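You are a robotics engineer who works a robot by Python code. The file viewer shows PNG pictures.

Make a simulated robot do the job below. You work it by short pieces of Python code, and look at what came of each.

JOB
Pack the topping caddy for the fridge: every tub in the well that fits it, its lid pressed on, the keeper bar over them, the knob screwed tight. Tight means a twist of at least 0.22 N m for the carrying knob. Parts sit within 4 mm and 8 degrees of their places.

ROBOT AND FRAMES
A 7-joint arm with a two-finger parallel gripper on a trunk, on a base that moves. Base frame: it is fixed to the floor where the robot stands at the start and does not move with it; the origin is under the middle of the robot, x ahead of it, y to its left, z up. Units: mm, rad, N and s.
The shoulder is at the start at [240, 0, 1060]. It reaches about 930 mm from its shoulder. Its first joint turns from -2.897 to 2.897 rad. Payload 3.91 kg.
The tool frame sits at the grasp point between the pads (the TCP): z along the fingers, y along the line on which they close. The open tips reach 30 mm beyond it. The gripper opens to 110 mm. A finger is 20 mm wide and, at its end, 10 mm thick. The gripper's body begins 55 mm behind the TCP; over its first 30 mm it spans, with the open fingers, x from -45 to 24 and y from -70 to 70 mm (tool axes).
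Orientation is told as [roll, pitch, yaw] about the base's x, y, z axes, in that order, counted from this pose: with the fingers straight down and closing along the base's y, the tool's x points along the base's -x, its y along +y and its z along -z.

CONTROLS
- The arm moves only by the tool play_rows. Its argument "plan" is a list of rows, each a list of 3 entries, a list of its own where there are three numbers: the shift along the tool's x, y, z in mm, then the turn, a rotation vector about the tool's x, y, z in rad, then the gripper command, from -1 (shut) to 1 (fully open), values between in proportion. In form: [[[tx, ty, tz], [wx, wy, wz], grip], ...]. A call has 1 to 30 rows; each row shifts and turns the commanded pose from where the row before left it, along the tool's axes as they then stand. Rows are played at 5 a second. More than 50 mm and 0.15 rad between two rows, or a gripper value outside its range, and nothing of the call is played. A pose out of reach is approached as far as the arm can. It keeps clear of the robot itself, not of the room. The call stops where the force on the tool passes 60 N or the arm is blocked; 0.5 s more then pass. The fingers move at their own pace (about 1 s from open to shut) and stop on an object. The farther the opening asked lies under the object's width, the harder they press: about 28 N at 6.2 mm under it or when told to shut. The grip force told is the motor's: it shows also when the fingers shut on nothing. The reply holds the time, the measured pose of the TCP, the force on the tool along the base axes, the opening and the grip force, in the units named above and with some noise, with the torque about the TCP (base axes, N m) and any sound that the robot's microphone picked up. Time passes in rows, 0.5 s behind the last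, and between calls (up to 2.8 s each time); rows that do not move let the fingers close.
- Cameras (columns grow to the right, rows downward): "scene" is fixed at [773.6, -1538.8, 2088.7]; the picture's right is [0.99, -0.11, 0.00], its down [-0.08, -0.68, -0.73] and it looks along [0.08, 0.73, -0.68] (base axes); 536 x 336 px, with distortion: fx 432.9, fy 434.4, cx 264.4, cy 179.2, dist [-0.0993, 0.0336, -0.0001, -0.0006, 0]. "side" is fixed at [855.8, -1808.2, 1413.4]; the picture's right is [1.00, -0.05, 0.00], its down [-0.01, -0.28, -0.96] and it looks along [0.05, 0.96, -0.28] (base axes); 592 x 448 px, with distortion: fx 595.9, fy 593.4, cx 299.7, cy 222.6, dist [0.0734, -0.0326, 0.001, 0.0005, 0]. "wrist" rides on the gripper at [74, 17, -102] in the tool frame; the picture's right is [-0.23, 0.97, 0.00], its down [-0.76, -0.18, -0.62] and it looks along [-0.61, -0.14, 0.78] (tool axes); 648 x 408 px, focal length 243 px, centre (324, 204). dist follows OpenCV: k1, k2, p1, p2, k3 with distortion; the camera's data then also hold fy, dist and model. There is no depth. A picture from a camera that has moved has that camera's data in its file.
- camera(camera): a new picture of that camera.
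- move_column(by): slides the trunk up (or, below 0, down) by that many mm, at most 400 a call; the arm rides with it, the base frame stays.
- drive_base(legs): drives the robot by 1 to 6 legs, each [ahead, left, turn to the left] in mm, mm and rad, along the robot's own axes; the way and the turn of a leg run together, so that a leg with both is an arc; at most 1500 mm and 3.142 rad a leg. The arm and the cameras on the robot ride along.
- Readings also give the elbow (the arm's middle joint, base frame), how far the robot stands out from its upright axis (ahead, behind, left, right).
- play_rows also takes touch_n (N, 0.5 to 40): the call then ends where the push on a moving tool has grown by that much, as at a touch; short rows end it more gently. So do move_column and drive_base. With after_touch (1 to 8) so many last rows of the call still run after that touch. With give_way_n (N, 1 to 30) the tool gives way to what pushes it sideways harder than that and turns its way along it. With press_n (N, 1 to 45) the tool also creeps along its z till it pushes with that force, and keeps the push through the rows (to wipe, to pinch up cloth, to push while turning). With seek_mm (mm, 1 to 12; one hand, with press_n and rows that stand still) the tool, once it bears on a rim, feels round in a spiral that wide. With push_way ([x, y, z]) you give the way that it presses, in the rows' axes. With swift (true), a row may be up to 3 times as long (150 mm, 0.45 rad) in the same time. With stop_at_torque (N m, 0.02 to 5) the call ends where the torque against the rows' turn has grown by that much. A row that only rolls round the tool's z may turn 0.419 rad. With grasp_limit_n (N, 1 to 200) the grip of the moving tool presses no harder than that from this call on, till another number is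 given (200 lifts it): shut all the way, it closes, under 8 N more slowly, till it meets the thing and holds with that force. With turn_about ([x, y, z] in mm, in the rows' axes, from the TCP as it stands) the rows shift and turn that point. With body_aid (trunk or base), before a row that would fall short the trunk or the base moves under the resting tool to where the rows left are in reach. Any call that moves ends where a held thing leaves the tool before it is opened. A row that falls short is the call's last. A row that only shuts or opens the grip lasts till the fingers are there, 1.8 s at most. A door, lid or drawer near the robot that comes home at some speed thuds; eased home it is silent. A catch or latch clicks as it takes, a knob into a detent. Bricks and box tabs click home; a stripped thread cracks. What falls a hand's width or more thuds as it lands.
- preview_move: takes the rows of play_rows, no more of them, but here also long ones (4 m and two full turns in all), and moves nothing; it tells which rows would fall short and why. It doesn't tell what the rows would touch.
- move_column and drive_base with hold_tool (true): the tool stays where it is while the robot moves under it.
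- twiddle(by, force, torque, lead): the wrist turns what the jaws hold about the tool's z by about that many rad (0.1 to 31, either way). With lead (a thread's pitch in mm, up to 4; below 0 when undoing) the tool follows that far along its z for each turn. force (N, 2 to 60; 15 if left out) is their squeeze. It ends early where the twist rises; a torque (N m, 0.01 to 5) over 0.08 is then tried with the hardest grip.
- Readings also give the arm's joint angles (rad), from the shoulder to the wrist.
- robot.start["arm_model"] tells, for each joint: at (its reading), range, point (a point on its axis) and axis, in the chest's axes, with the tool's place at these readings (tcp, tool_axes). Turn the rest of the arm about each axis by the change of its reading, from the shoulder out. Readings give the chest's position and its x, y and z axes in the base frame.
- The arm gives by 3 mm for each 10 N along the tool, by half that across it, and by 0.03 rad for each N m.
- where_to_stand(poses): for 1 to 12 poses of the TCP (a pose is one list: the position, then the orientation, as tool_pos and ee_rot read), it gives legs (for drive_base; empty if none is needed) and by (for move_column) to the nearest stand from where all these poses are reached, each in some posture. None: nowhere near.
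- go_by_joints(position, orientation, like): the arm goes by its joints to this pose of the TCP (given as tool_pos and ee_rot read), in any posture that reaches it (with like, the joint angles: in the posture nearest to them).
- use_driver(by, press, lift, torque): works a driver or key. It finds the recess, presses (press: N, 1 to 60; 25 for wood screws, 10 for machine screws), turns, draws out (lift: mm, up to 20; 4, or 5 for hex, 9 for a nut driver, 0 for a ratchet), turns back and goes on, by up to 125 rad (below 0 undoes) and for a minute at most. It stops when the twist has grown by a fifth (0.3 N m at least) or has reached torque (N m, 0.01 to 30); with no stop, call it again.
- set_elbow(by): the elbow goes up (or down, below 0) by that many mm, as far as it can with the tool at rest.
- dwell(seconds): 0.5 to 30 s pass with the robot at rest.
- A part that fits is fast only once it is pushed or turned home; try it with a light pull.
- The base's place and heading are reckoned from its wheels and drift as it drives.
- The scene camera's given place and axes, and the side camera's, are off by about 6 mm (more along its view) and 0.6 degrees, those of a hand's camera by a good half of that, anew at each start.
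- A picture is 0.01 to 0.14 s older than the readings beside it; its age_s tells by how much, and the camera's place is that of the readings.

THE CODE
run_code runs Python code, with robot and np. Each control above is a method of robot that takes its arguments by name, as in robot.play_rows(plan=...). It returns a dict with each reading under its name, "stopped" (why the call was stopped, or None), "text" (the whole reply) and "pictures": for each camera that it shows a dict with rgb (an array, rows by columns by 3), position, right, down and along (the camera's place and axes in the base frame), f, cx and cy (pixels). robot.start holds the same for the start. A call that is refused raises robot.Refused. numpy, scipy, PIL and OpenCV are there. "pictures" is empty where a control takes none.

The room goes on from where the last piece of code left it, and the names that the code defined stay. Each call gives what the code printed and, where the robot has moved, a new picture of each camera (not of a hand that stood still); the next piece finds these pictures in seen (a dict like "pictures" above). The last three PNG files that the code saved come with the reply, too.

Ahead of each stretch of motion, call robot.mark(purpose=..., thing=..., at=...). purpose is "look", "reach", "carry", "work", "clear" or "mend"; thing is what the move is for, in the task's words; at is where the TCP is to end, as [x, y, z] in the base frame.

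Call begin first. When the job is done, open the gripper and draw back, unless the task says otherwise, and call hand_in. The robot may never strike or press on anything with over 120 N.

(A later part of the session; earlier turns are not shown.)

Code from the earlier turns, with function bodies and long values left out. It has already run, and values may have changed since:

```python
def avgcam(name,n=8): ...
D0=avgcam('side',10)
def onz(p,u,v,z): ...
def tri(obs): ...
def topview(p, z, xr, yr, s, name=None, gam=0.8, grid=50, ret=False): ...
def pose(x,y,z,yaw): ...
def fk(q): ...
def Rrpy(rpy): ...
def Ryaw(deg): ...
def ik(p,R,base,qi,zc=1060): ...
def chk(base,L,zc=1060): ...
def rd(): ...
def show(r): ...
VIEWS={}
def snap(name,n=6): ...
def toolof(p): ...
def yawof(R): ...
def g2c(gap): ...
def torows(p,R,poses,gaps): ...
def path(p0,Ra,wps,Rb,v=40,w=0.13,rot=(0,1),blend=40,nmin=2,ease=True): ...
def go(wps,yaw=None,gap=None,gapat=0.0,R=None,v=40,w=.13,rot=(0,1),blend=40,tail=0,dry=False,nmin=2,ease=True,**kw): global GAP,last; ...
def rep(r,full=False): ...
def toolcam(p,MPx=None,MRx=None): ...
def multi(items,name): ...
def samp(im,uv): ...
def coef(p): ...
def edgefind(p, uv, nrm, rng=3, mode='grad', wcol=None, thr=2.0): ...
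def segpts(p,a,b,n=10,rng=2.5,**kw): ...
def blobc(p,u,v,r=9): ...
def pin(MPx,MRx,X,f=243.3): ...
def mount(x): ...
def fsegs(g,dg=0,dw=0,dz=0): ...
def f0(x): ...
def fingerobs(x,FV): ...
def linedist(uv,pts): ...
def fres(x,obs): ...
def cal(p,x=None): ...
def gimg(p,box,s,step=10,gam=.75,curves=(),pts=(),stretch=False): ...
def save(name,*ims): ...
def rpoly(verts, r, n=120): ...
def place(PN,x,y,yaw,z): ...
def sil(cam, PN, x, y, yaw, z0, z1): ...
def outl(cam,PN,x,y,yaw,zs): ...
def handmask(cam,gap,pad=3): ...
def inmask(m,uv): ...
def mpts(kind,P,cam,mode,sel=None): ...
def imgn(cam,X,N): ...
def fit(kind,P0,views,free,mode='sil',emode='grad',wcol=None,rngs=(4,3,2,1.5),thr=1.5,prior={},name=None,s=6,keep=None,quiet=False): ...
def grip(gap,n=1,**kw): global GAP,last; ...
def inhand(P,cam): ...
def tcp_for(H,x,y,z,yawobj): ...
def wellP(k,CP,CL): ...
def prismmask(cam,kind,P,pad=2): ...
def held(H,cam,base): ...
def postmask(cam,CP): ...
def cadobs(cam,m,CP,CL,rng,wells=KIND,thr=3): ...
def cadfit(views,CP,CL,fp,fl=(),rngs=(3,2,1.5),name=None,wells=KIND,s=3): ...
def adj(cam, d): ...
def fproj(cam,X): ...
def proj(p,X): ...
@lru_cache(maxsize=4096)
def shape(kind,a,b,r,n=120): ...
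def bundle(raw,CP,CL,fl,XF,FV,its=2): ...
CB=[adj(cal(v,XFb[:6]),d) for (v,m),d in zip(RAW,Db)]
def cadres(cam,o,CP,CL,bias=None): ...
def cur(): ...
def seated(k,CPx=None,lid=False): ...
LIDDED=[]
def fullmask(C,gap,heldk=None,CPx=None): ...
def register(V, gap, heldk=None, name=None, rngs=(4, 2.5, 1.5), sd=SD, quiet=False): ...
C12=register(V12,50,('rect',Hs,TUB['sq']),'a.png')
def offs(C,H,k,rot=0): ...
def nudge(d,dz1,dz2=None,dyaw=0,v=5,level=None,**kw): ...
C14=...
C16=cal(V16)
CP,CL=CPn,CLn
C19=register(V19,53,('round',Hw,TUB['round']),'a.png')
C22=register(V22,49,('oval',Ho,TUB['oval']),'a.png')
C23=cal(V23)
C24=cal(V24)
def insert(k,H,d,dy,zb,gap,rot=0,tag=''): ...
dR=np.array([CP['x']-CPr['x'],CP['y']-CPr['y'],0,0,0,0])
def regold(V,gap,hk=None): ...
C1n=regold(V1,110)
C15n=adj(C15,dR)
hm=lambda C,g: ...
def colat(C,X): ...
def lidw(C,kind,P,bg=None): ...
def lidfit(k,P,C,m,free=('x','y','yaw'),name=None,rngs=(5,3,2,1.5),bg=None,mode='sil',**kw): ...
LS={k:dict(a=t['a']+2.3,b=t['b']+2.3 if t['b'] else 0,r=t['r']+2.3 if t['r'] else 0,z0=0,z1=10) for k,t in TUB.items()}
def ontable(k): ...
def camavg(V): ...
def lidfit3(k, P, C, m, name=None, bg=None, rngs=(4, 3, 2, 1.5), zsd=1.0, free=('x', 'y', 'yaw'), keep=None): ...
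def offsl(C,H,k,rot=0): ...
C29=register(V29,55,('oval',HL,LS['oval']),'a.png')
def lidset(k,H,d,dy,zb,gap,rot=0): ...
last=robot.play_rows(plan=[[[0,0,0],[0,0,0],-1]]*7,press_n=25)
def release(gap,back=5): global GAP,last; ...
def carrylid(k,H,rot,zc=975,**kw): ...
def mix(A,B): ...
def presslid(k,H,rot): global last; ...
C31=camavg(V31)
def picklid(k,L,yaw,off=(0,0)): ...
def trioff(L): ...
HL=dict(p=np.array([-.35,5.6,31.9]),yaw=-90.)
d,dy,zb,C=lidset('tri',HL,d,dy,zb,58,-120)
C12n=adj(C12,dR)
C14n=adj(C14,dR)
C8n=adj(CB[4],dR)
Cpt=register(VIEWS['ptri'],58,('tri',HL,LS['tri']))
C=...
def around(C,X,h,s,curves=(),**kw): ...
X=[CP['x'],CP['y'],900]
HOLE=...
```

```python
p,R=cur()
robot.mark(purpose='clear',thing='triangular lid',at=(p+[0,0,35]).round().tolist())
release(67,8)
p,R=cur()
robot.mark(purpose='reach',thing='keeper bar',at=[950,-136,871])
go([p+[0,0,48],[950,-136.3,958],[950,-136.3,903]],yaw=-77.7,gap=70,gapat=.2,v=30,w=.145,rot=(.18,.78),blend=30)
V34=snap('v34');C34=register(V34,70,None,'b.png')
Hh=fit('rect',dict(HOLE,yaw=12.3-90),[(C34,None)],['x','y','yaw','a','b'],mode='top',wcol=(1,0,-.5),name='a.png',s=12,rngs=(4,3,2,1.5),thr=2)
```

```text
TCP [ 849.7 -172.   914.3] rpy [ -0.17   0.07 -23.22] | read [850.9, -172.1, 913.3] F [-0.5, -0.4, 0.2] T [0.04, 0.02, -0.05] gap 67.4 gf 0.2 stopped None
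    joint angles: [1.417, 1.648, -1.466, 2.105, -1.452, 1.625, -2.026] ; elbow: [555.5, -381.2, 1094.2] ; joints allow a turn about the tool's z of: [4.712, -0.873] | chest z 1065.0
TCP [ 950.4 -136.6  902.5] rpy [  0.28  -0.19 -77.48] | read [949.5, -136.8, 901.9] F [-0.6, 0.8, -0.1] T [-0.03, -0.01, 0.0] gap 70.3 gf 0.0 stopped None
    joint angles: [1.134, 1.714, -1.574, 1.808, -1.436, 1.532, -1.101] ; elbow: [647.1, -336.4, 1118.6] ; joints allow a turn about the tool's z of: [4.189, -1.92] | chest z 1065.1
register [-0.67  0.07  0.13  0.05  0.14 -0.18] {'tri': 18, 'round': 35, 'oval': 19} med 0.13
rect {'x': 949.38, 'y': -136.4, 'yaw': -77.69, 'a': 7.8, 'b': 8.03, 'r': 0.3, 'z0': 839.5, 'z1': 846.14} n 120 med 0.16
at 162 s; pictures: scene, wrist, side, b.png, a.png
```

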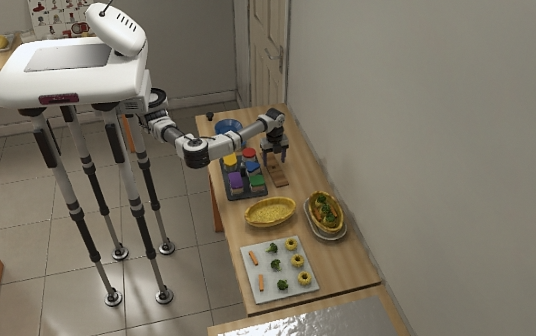

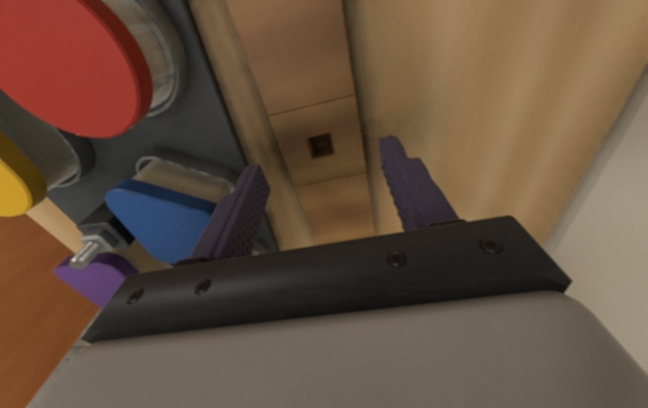

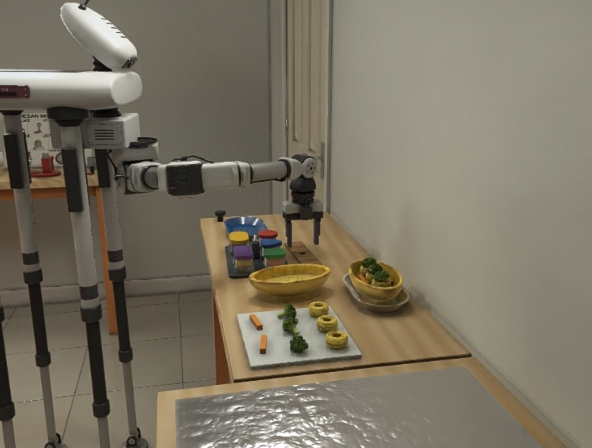

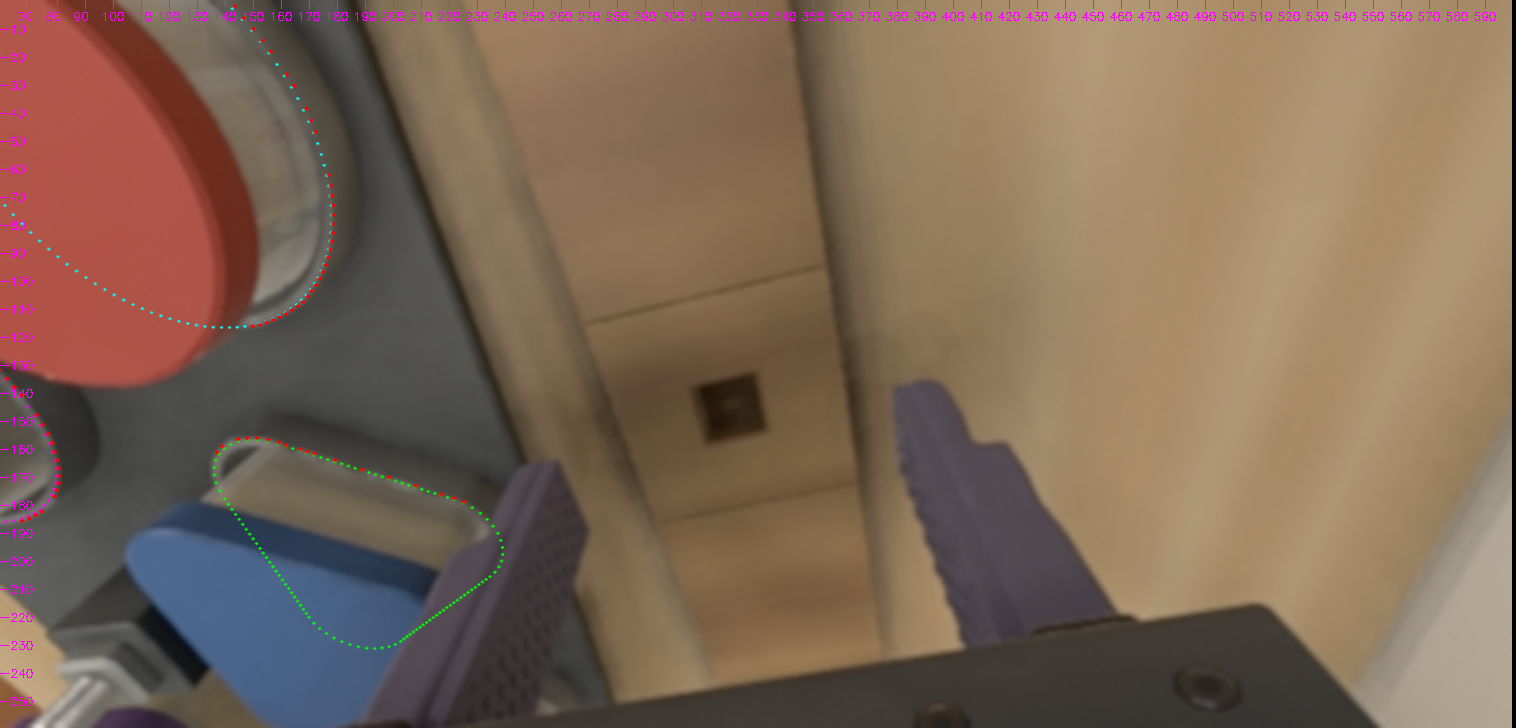

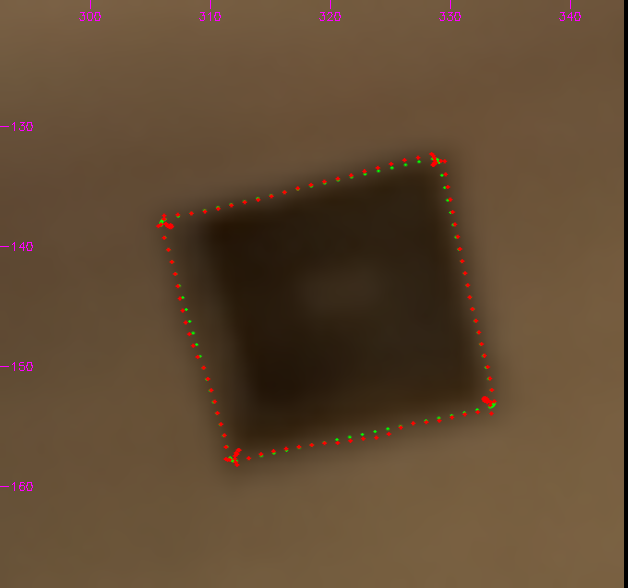

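```python
go([949.7,-136.4,870.3],yaw=-77.7,v=8,touch_n=2.5)
if cur()[0][2]<872:
    grip(0)
V35=snap('v35');C35=register(V35,56,None)
zt=C35['tp'][2]
Hh=fit('rect',dict(Hh,a=7.9,b=7.9,z0=840,z1=846),[(C35,None)],['x','y','yaw'],mode='top',wcol=(1,0,-.5),name='a.png',s=12,rngs=(4,3,2,1.5),thr=2)
HB=inhand(Hh,C35);print(HB,zt)
```

```text
TCP [ 950.2 -137.2  869.3] rpy [ -0.08   0.28 -77.53] | read [949.3, -136.8, 869.3] F [1.1, 0.3, 0.1] T [-0.01, -0.11, 0.03] gap 70.4 gf 0.5 stopped None
    joint angles: [1.131, 1.672, -1.627, 1.808, -1.48, 1.492, -1.103] ; elbow: [650.7, -338.1, 1099.2] ; joints allow a turn about the tool's z of: [4.189, -1.92] | chest z 1065.1
TCP [ 947.5 -137.7  870.4] rpy [ 2.000e-02  2.800e-01 -7.788e+01] | read [949.1, -136.7, 869.4] F [0.2, 0.5, 0.1] T [0.0, 0.0, 0.02] gap 55.2 gf 28.0 stopped None
    mean force: [0.24, -0.21, 0.22] ; joint angles: [1.133, 1.672, -1.625, 1.81, -1.48, 1.491, -1.096] ; elbow: [651.1, -337.9, 1099.0] ; joints allow a turn about the tool's z of: [4.189, -1.92] | chest z 1065.1
register [ 1.44  0.31 -1.05  0.04  0.11 -0.18] {'tri': 23, 'round': 31, 'oval': 17} med 0.11
rect {'x': 948.29, 'y': -136.46, 'yaw': -77.74, 'a': 7.9, 'b': 7.9, 'r': 0.3, 'z0': 840.0, 'z1': 846.0} n 110 med 0.42
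{'p': array([ 0.82291304, -0.43466861, 29.39392546]), 'yaw': np.float64(0.32576738425576934)} 869.3878894611437
at 165 s; pictures: scene, wrist, side, a.png
```

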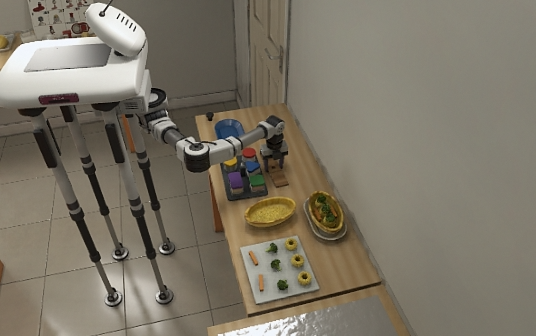

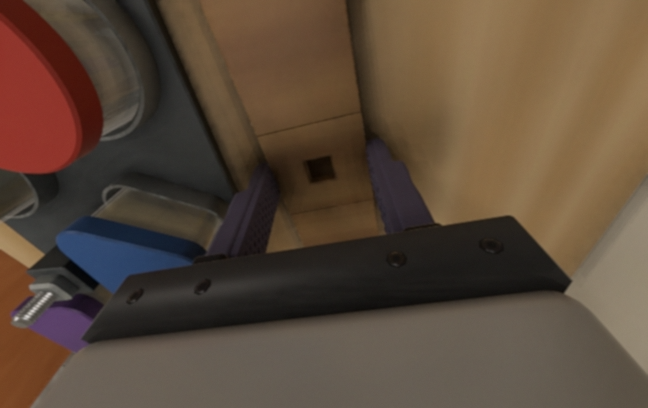

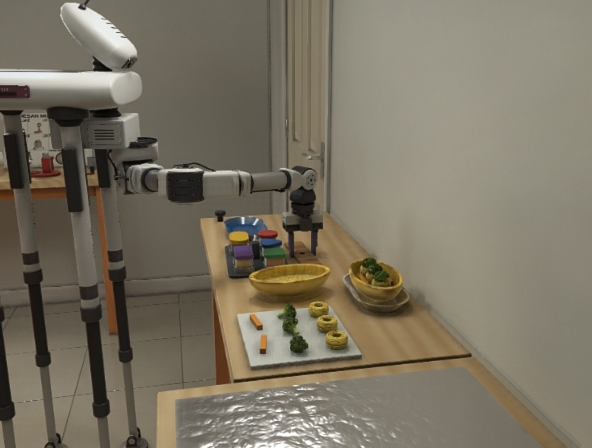

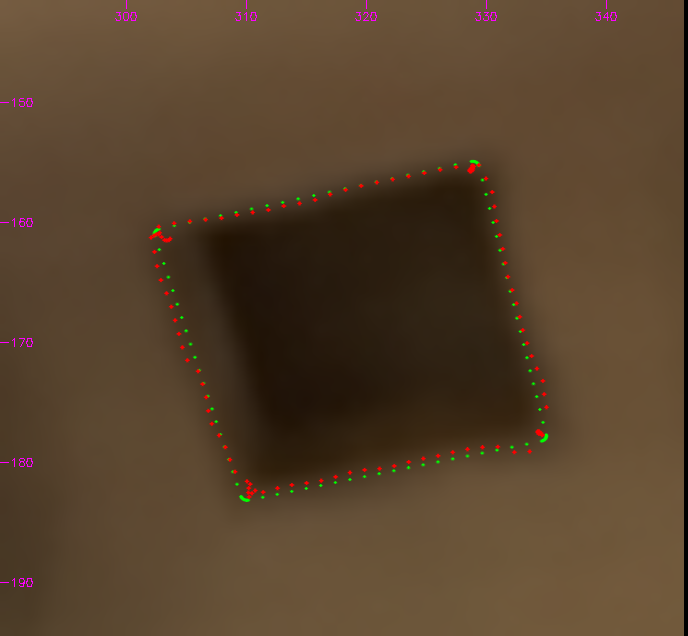

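```python
HB=dict(p=np.array([.4,-.2,30.2]),yaw=.1)
POST=np.array([812.15,-172.35]);BAR=dict(a=114,b=28,r=1,z0=0,z1=6)
T,yt=tcp_for(HB,*POST,926,CP['yaw']-90);print(T,yt)
robot.mark(purpose='carry',thing='keeper bar',at=(T-[0,0,31]).round().tolist())
p,R=cur()
go([p+[0,0,98],[T[0]+10,T[1]+2,967],T],yaw=yt,v=26,rot=(.3,.9),blend=30,tail=1)
V36=snap('v36');C36=register(V36,55,('rect',HB,BAR),'b.png')
def barfit(C,H,name=None):
    h=held(H,C,dict(a=7.9,b=7.9,r=.3,z0=0,z1=6))
    P=fit('rect',h,[(C,None)],['x','y','yaw'],mode='top',wcol=(1,0,-1),name=name,s=12,rngs=(3,2,1.5),thr=1);H2=inhand(P,C);print(H2);return H2
def offsb(C,H):
    h=held(H,C,BAR);d=POST-[h['x'],h['y']];dy=CP['yaw']-90-h['yaw']
    print('to go',d.round(2),'yaw',round(dy,2),'bottom z',round(h['z0'],1),'rpy',yawof(C['tR']).round(2));return d,dy,h['z0']
H2=barfit(C36,HB,'a.png');d,dy,zb=offsb(C36,HB)
S1=avgcam('side',4);save('c.png',gimg(S1,(215,200,305,285),10))
```

```text
[ 812.39382424 -172.72489964  956.2       ] -83.52620087675028
TCP [ 813.  -172.8  956.4] rpy [ -0.45  -0.1  -83.49] | read [812.0, -171.0, 956.6] F [0.1, 0.8, -0.5] T [0.03, 0.02, -0.01] gap 55.2 gf 27.3 stopped None
    joint angles: [1.52, 1.782, -1.4, 2.19, -1.297, 1.59, -0.979] ; elbow: [518.1, -377.2, 1146.6] ; joints allow a turn about the tool's z of: [1.571, -2.094] | chest z 1065.1
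register [ 0.56  0.86 -0.07  0.05 -0.04 -0.04] {'tri': 27} med 0.14
rect {'a': 7.9, 'b': 7.9, 'r': 0.3, 'z0': 926.1, 'z1': 932.1, 'x': 812.84, 'y': -171.55, 'yaw': -83.78} n 101 med 0.31
{'p': array([ 0.53430522, -0.47694093, 30.20182225]), 'yaw': np.float64(-0.2511581425929137)}
to go [-0.98 -0.7 ] yaw 0.0 bottom z 926.1 rpy [-4.000e-01 -6.000e-02 -8.353e+01]
at 167 s; pictures: scene, wrist, side, b.png, a.png, c.png
```

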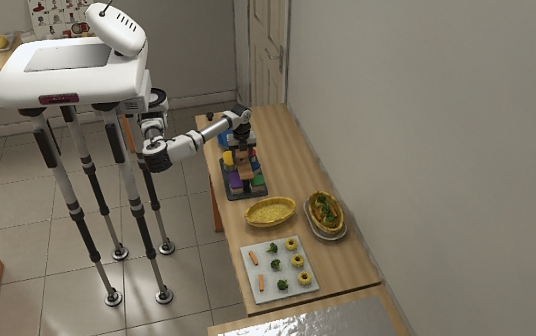

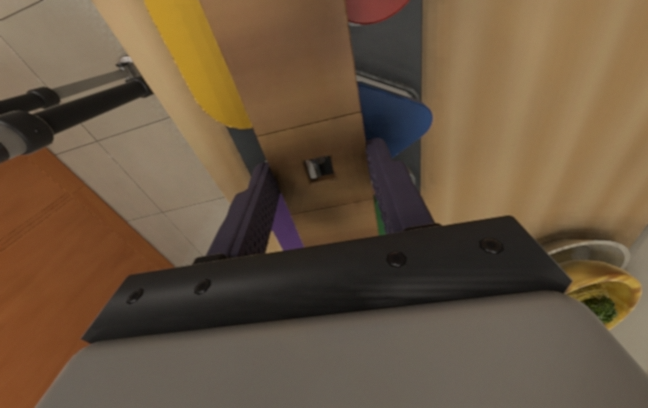

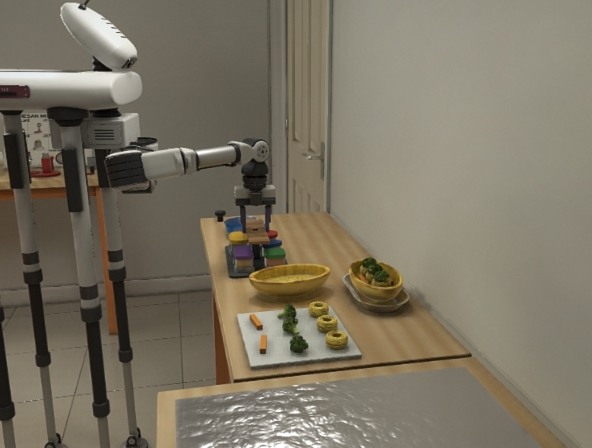

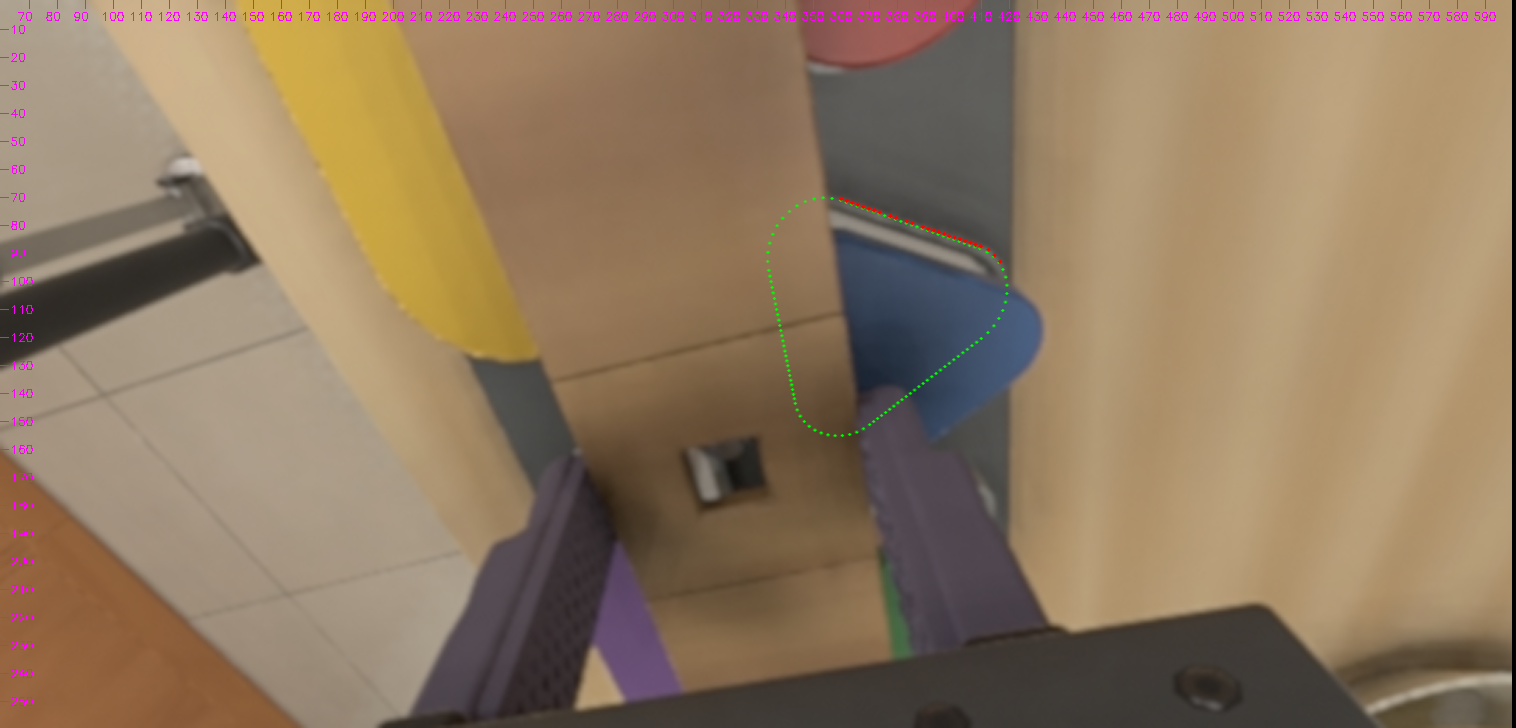

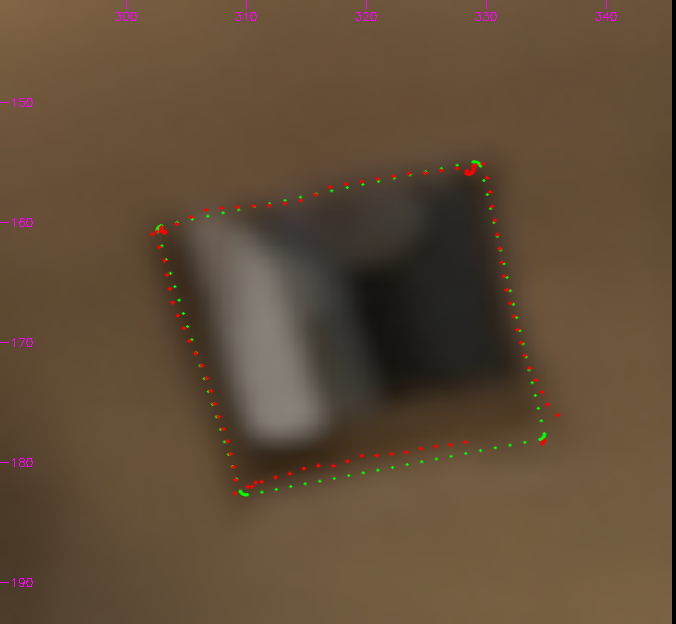

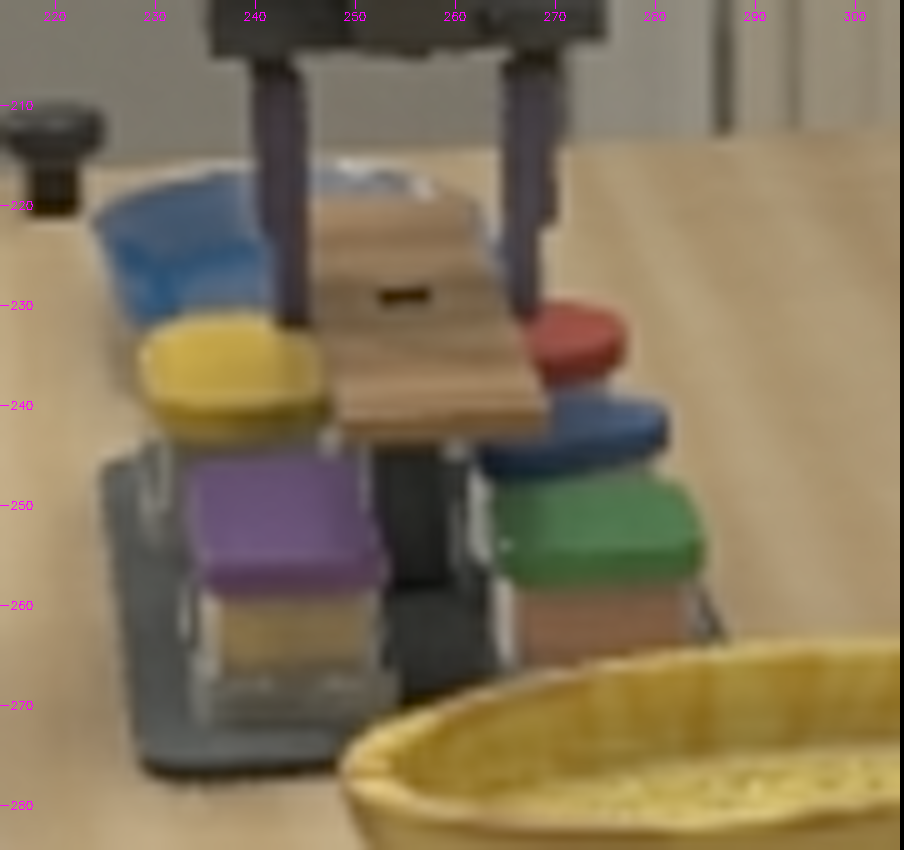

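```python
HB=dict(p=np.array([.3,-.3,30.2]),yaw=0.)
d,dy,zb=offsb(C36,HB)
nudge(d,-6,906-zb,dy,level=yawof(C36['tR']),touch_n=3)
V37=snap('v37');C37=register(V37,55,('rect',HB,BAR))
d,dy,zb=offsb(C37,HB)
def studcur(C): return outl(C,shape('round',4,0,0,40),*POST,0,(916.5,))+outl(C,shape('round',3,0,0,40),*POST,0,(917.6,))
h=held(HB,C37,dict(a=7.9,b=7.9,r=.3,z0=0,z1=6))
save('a.png',gimg(C37,(290,145,350,200),13,stretch=True),gimg(C37,(290,145,350,200),13,stretch=True,curves=studcur(C37)+[proj(C37,mpts('rect',h,C37,'top')[0])]))
```

```text
to go [-0.89 -0.59] yaw 0.1 bottom z 926.1 rpy [-4.000e-01 -6.000e-02 -8.353e+01]
TCP [ 812.7 -173.7  937.6] rpy [ -0.31   0.34 -83.41] | read [812.0, -172.8, 937.1] F [0.0, -0.4, -1.4] T [-0.01, 0.0, 0.02] gap 55.2 gf 27.8 stopped None
    joint angles: [1.527, 1.756, -1.44, 2.203, -1.335, 1.566, -0.981] ; elbow: [517.8, -381.6, 1132.6] ; joints allow a turn about the tool's z of: [1.92, -1.92] | chest z 1065.1
register [ 0.31  0.07 -0.36 -0.01 -0.01 -0.04] {'tri': 29, 'round': 6} med 0.13
to go [-0.33  0.88] yaw 0.02 bottom z 907.0 rpy [ -0.3    0.34 -83.45]
at 169 s; pictures: scene, wrist, side, a.png
```

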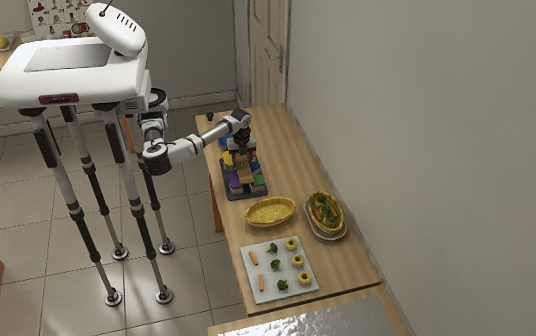

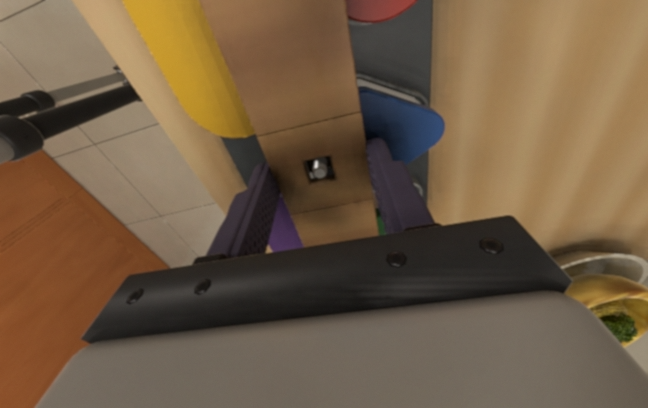

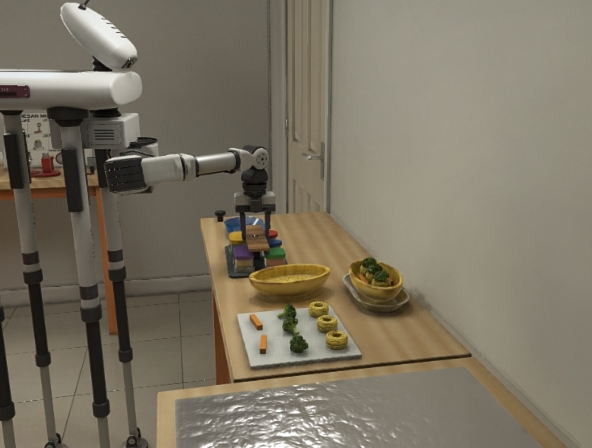

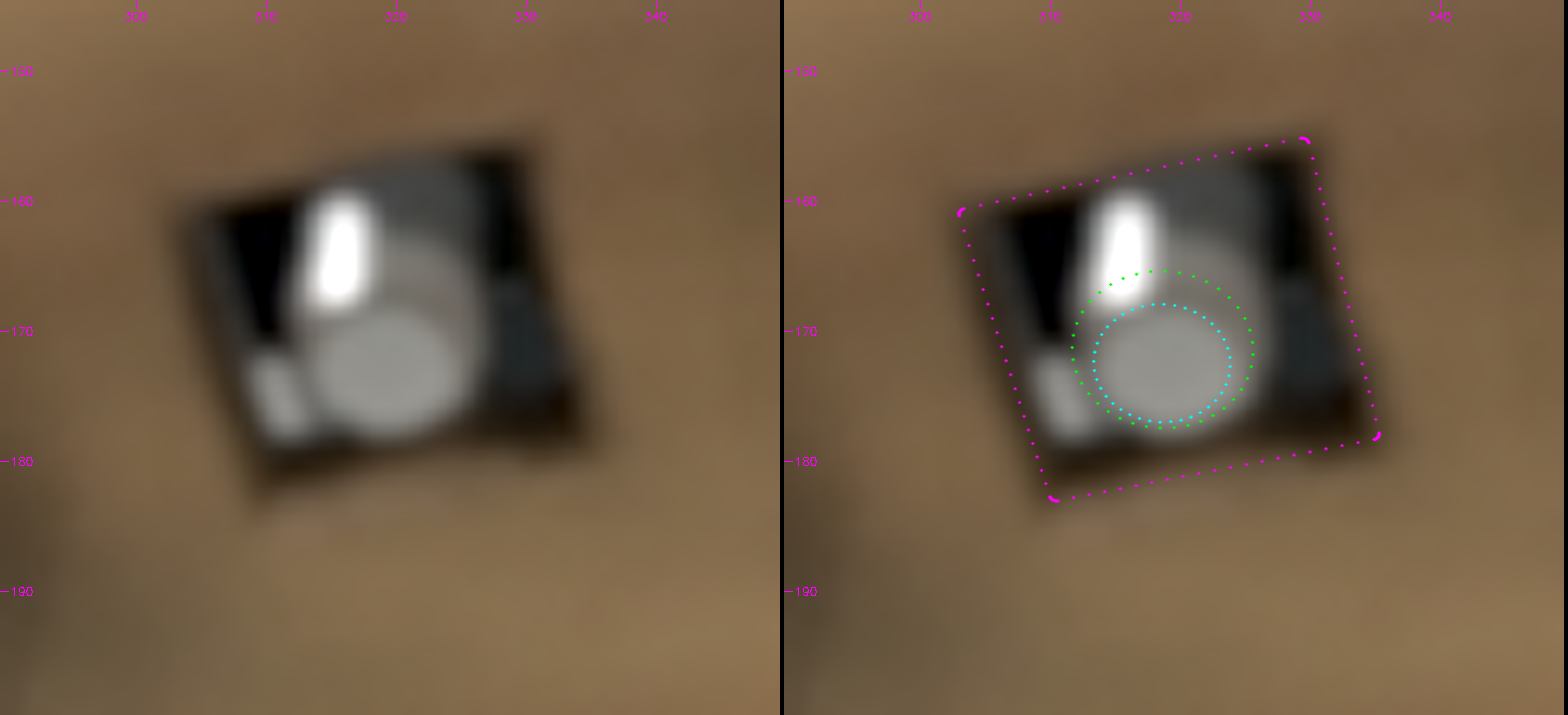

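```python
nudge([0.,.6],-1.5,891-zb,0,level=yawof(C37['tR']),v=2.5,touch_n=6)
V38=snap('v38');C38=register(V38,55,('rect',HB,BAR))
d,dy,zb=offsb(C38,HB)
h=held(HB,C38,dict(a=7.9,b=7.9,r=.3,z0=0,z1=6))
save('a.png',gimg(C38,(290,145,350,200),13,stretch=True),gimg(C38,(290,145,350,200),13,stretch=True,curves=studcur(C38)+[proj(C38,mpts('rect',h,C38,'top')[0])]))
```

```text
TCP [ 813.2 -172.7  931.5] rpy [  0.2    0.23 -83.39] | read [812.4, -171.3, 932.1] F [-0.4, 0.4, 0.2] T [0.0, 0.02, -0.01] gap 55.2 gf 28.3 stopped stopped in row 6: the force on the tool changed by as much as was asked; the commanded pose now lies on the row's line, as far along as the tool got
    joint angles: [1.525, 1.751, -1.45, 2.213, -1.353, 1.553, -0.972] ; elbow: [516.3, -382.0, 1134.1] ; joints allow a turn about the tool's z of: [2.094, -1.92] ; stopped in row 6: the force on the tool changed by as much as was asked; the commanded pose now lies on the row's line, as far along as the tool got | chest z 1065.0
register [ 0.12  0.79 -0.18  0.03 -0.01 -0.05] {'tri': 31} med 0.06
to go [-0.96 -0.83] yaw 0.01 bottom z 901.2 rpy [  0.21   0.26 -83.44]
at 170 s; pictures: scene, wrist, side, a.png
```

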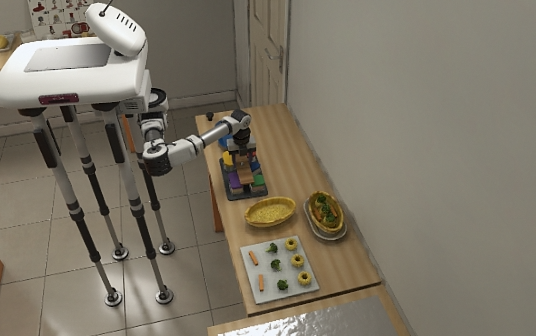

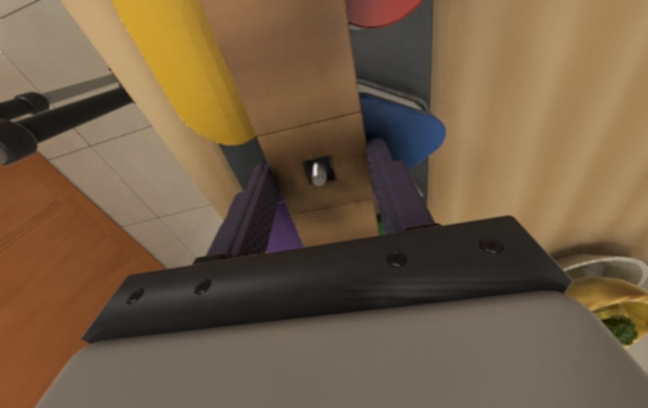

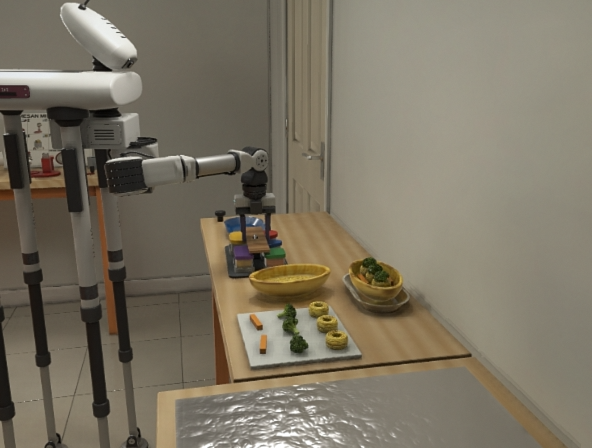

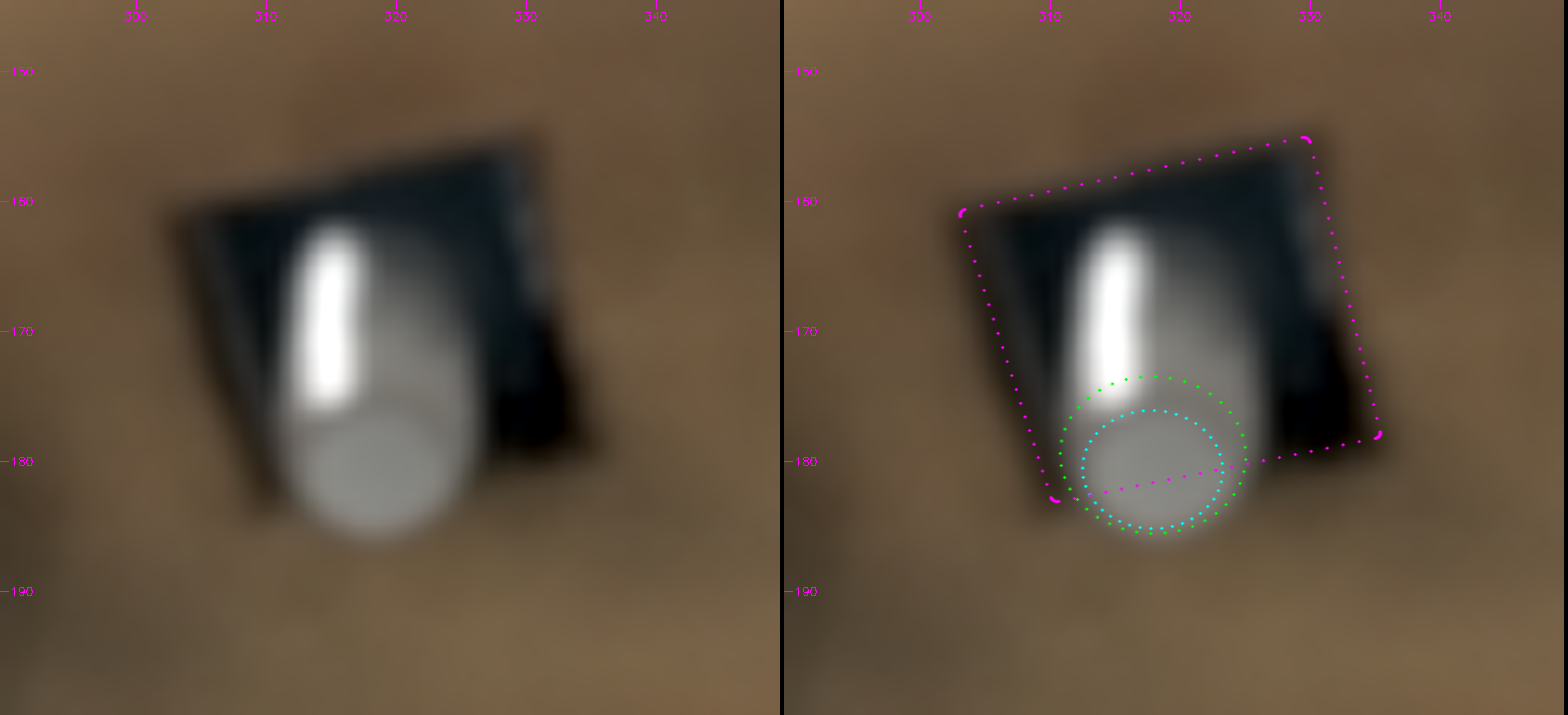

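```python
nudge([-.7,-1.1],-.3,891.5-zb,0,v=2,touch_n=7)
V39=snap('v39');C39=register(V39,55,('rect',HB,BAR))
d,dy,zb=offsb(C39,HB)
h=held(HB,C39,dict(a=7.9,b=7.9,r=.3,z0=0,z1=6))
save('a.png',gimg(C39,(290,145,350,205),12,stretch=True),gimg(C39,(290,145,350,205),12,stretch=True,curves=studcur(C39)+[proj(C39,mpts('rect',h,C39,'top')[0])]))
S1=avgcam('side',4);save('c.png',gimg(S1,(215,200,305,285),10))
```

```text
TCP [ 812.3 -172.5  926.9] rpy [  0.23   0.27 -83.48] | read [812.1, -171.8, 928.5] F [0.5, 0.7, 1.0] T [-0.01, 0.02, -0.03] gap 55.2 gf 28.0 stopped stopped in row 6: the force on the tool changed by as much as was asked; the commanded pose now lies on the row's line, as far along as the tool got
    joint angles: [1.527, 1.745, -1.461, 2.215, -1.363, 1.548, -0.974] ; elbow: [516.2, -385.4, 1132.9] ; joints allow a turn about the tool's z of: [2.269, -1.92] ; stopped in row 6: the force on the tool changed by as much as was asked; the commanded pose now lies on the row's line, as far along as the tool got | chest z 1065.0
register [ 0.46 -0.09 -0.18 -0.01 -0.02 -0.01] {'tri': 30, 'round': 4} med 0.06
to go [-0.44 -0.13] yaw 0.06 bottom z 896.5 rpy [  0.24   0.26 -83.49]
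at 172 s; pictures: scene, wrist, side, a.png, c.png
```

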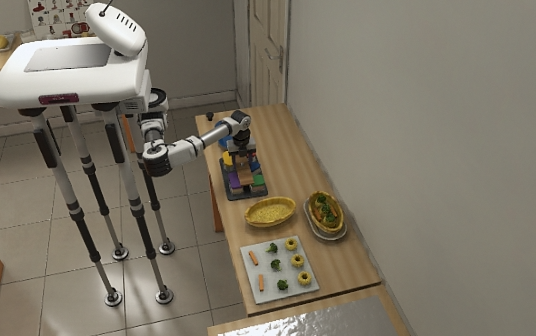

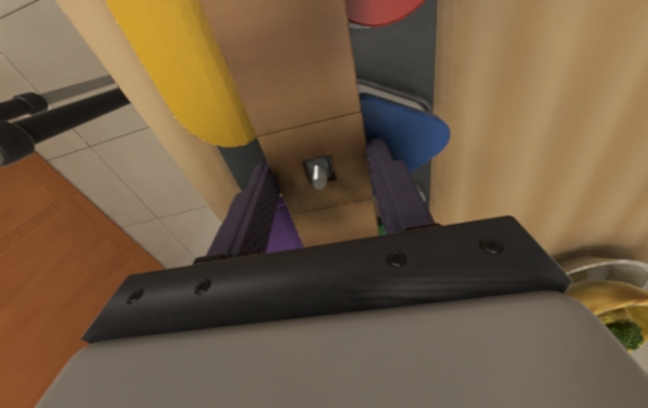

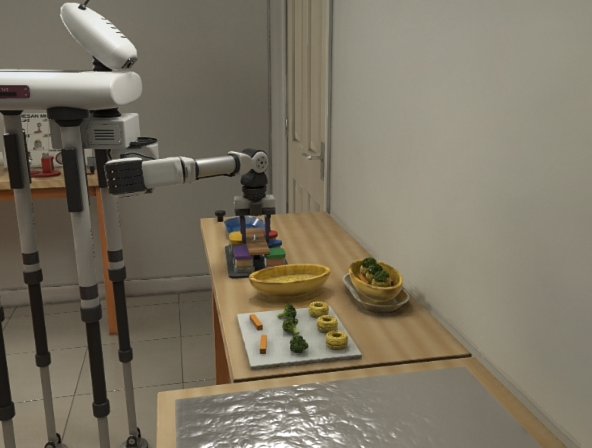

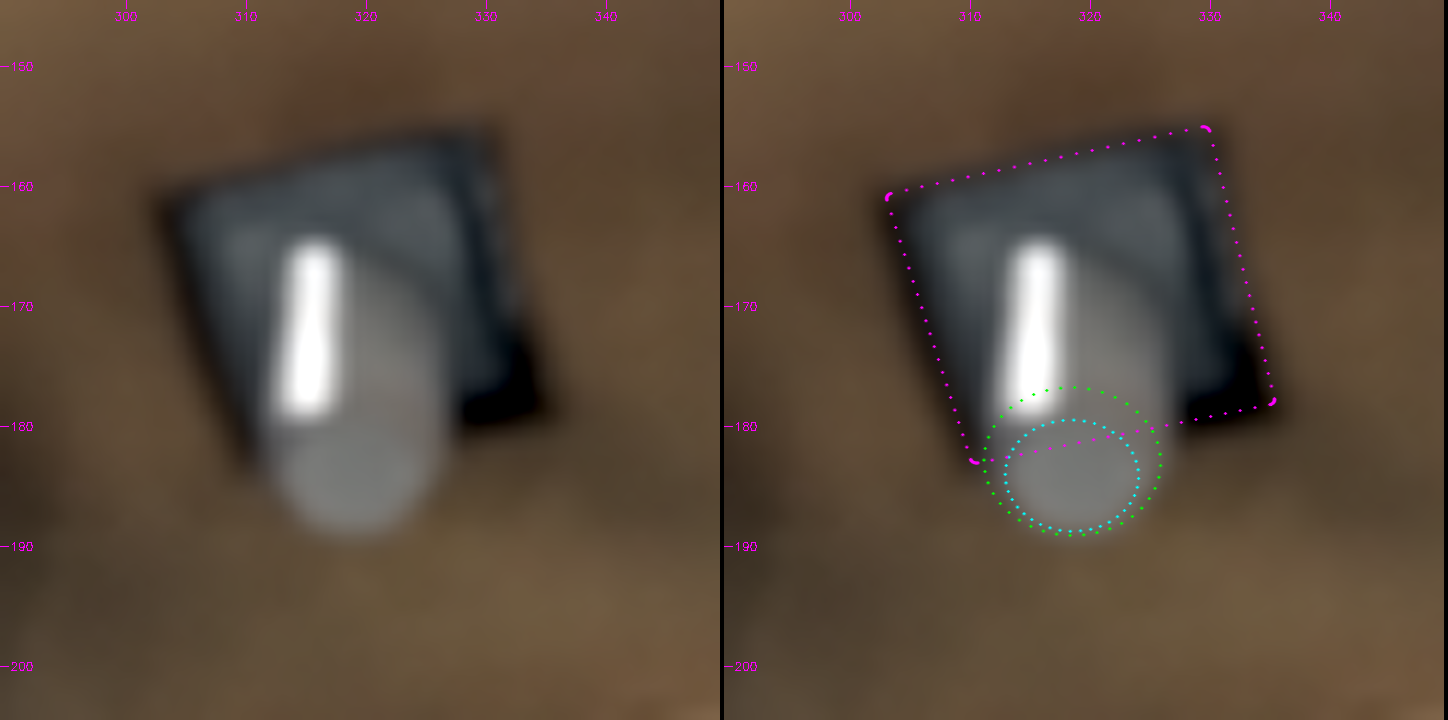

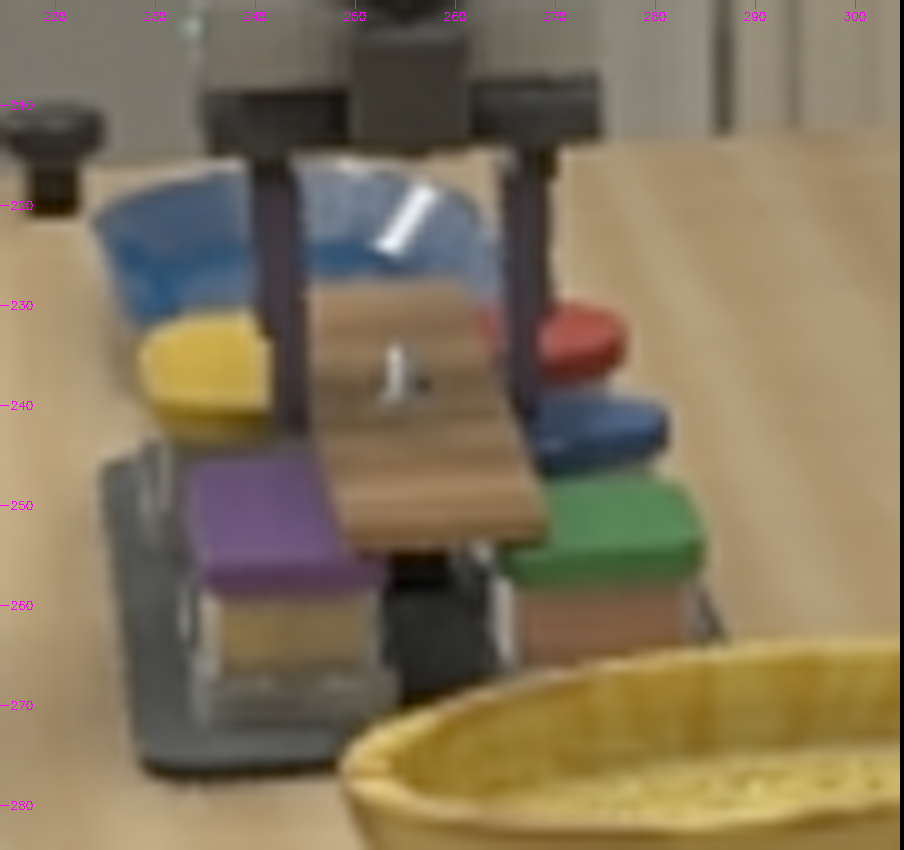

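```python
Cs=cal(VIEWS['start']);coef(Cs)
save('a.png',gimg(C23,(40,120,135,200),8,gam=.55),gimg(C24,(0,145,95,235),8,gam=.55))
save('b.png',gimg(C16,(395,0,470,40),8,gam=.55),gimg(Cs,(380,145,420,180),10,gam=.55),gimg(D0,(210,205,230,225),20,step=5))
```

```text
at 172 s; pictures: a.png, b.png
```

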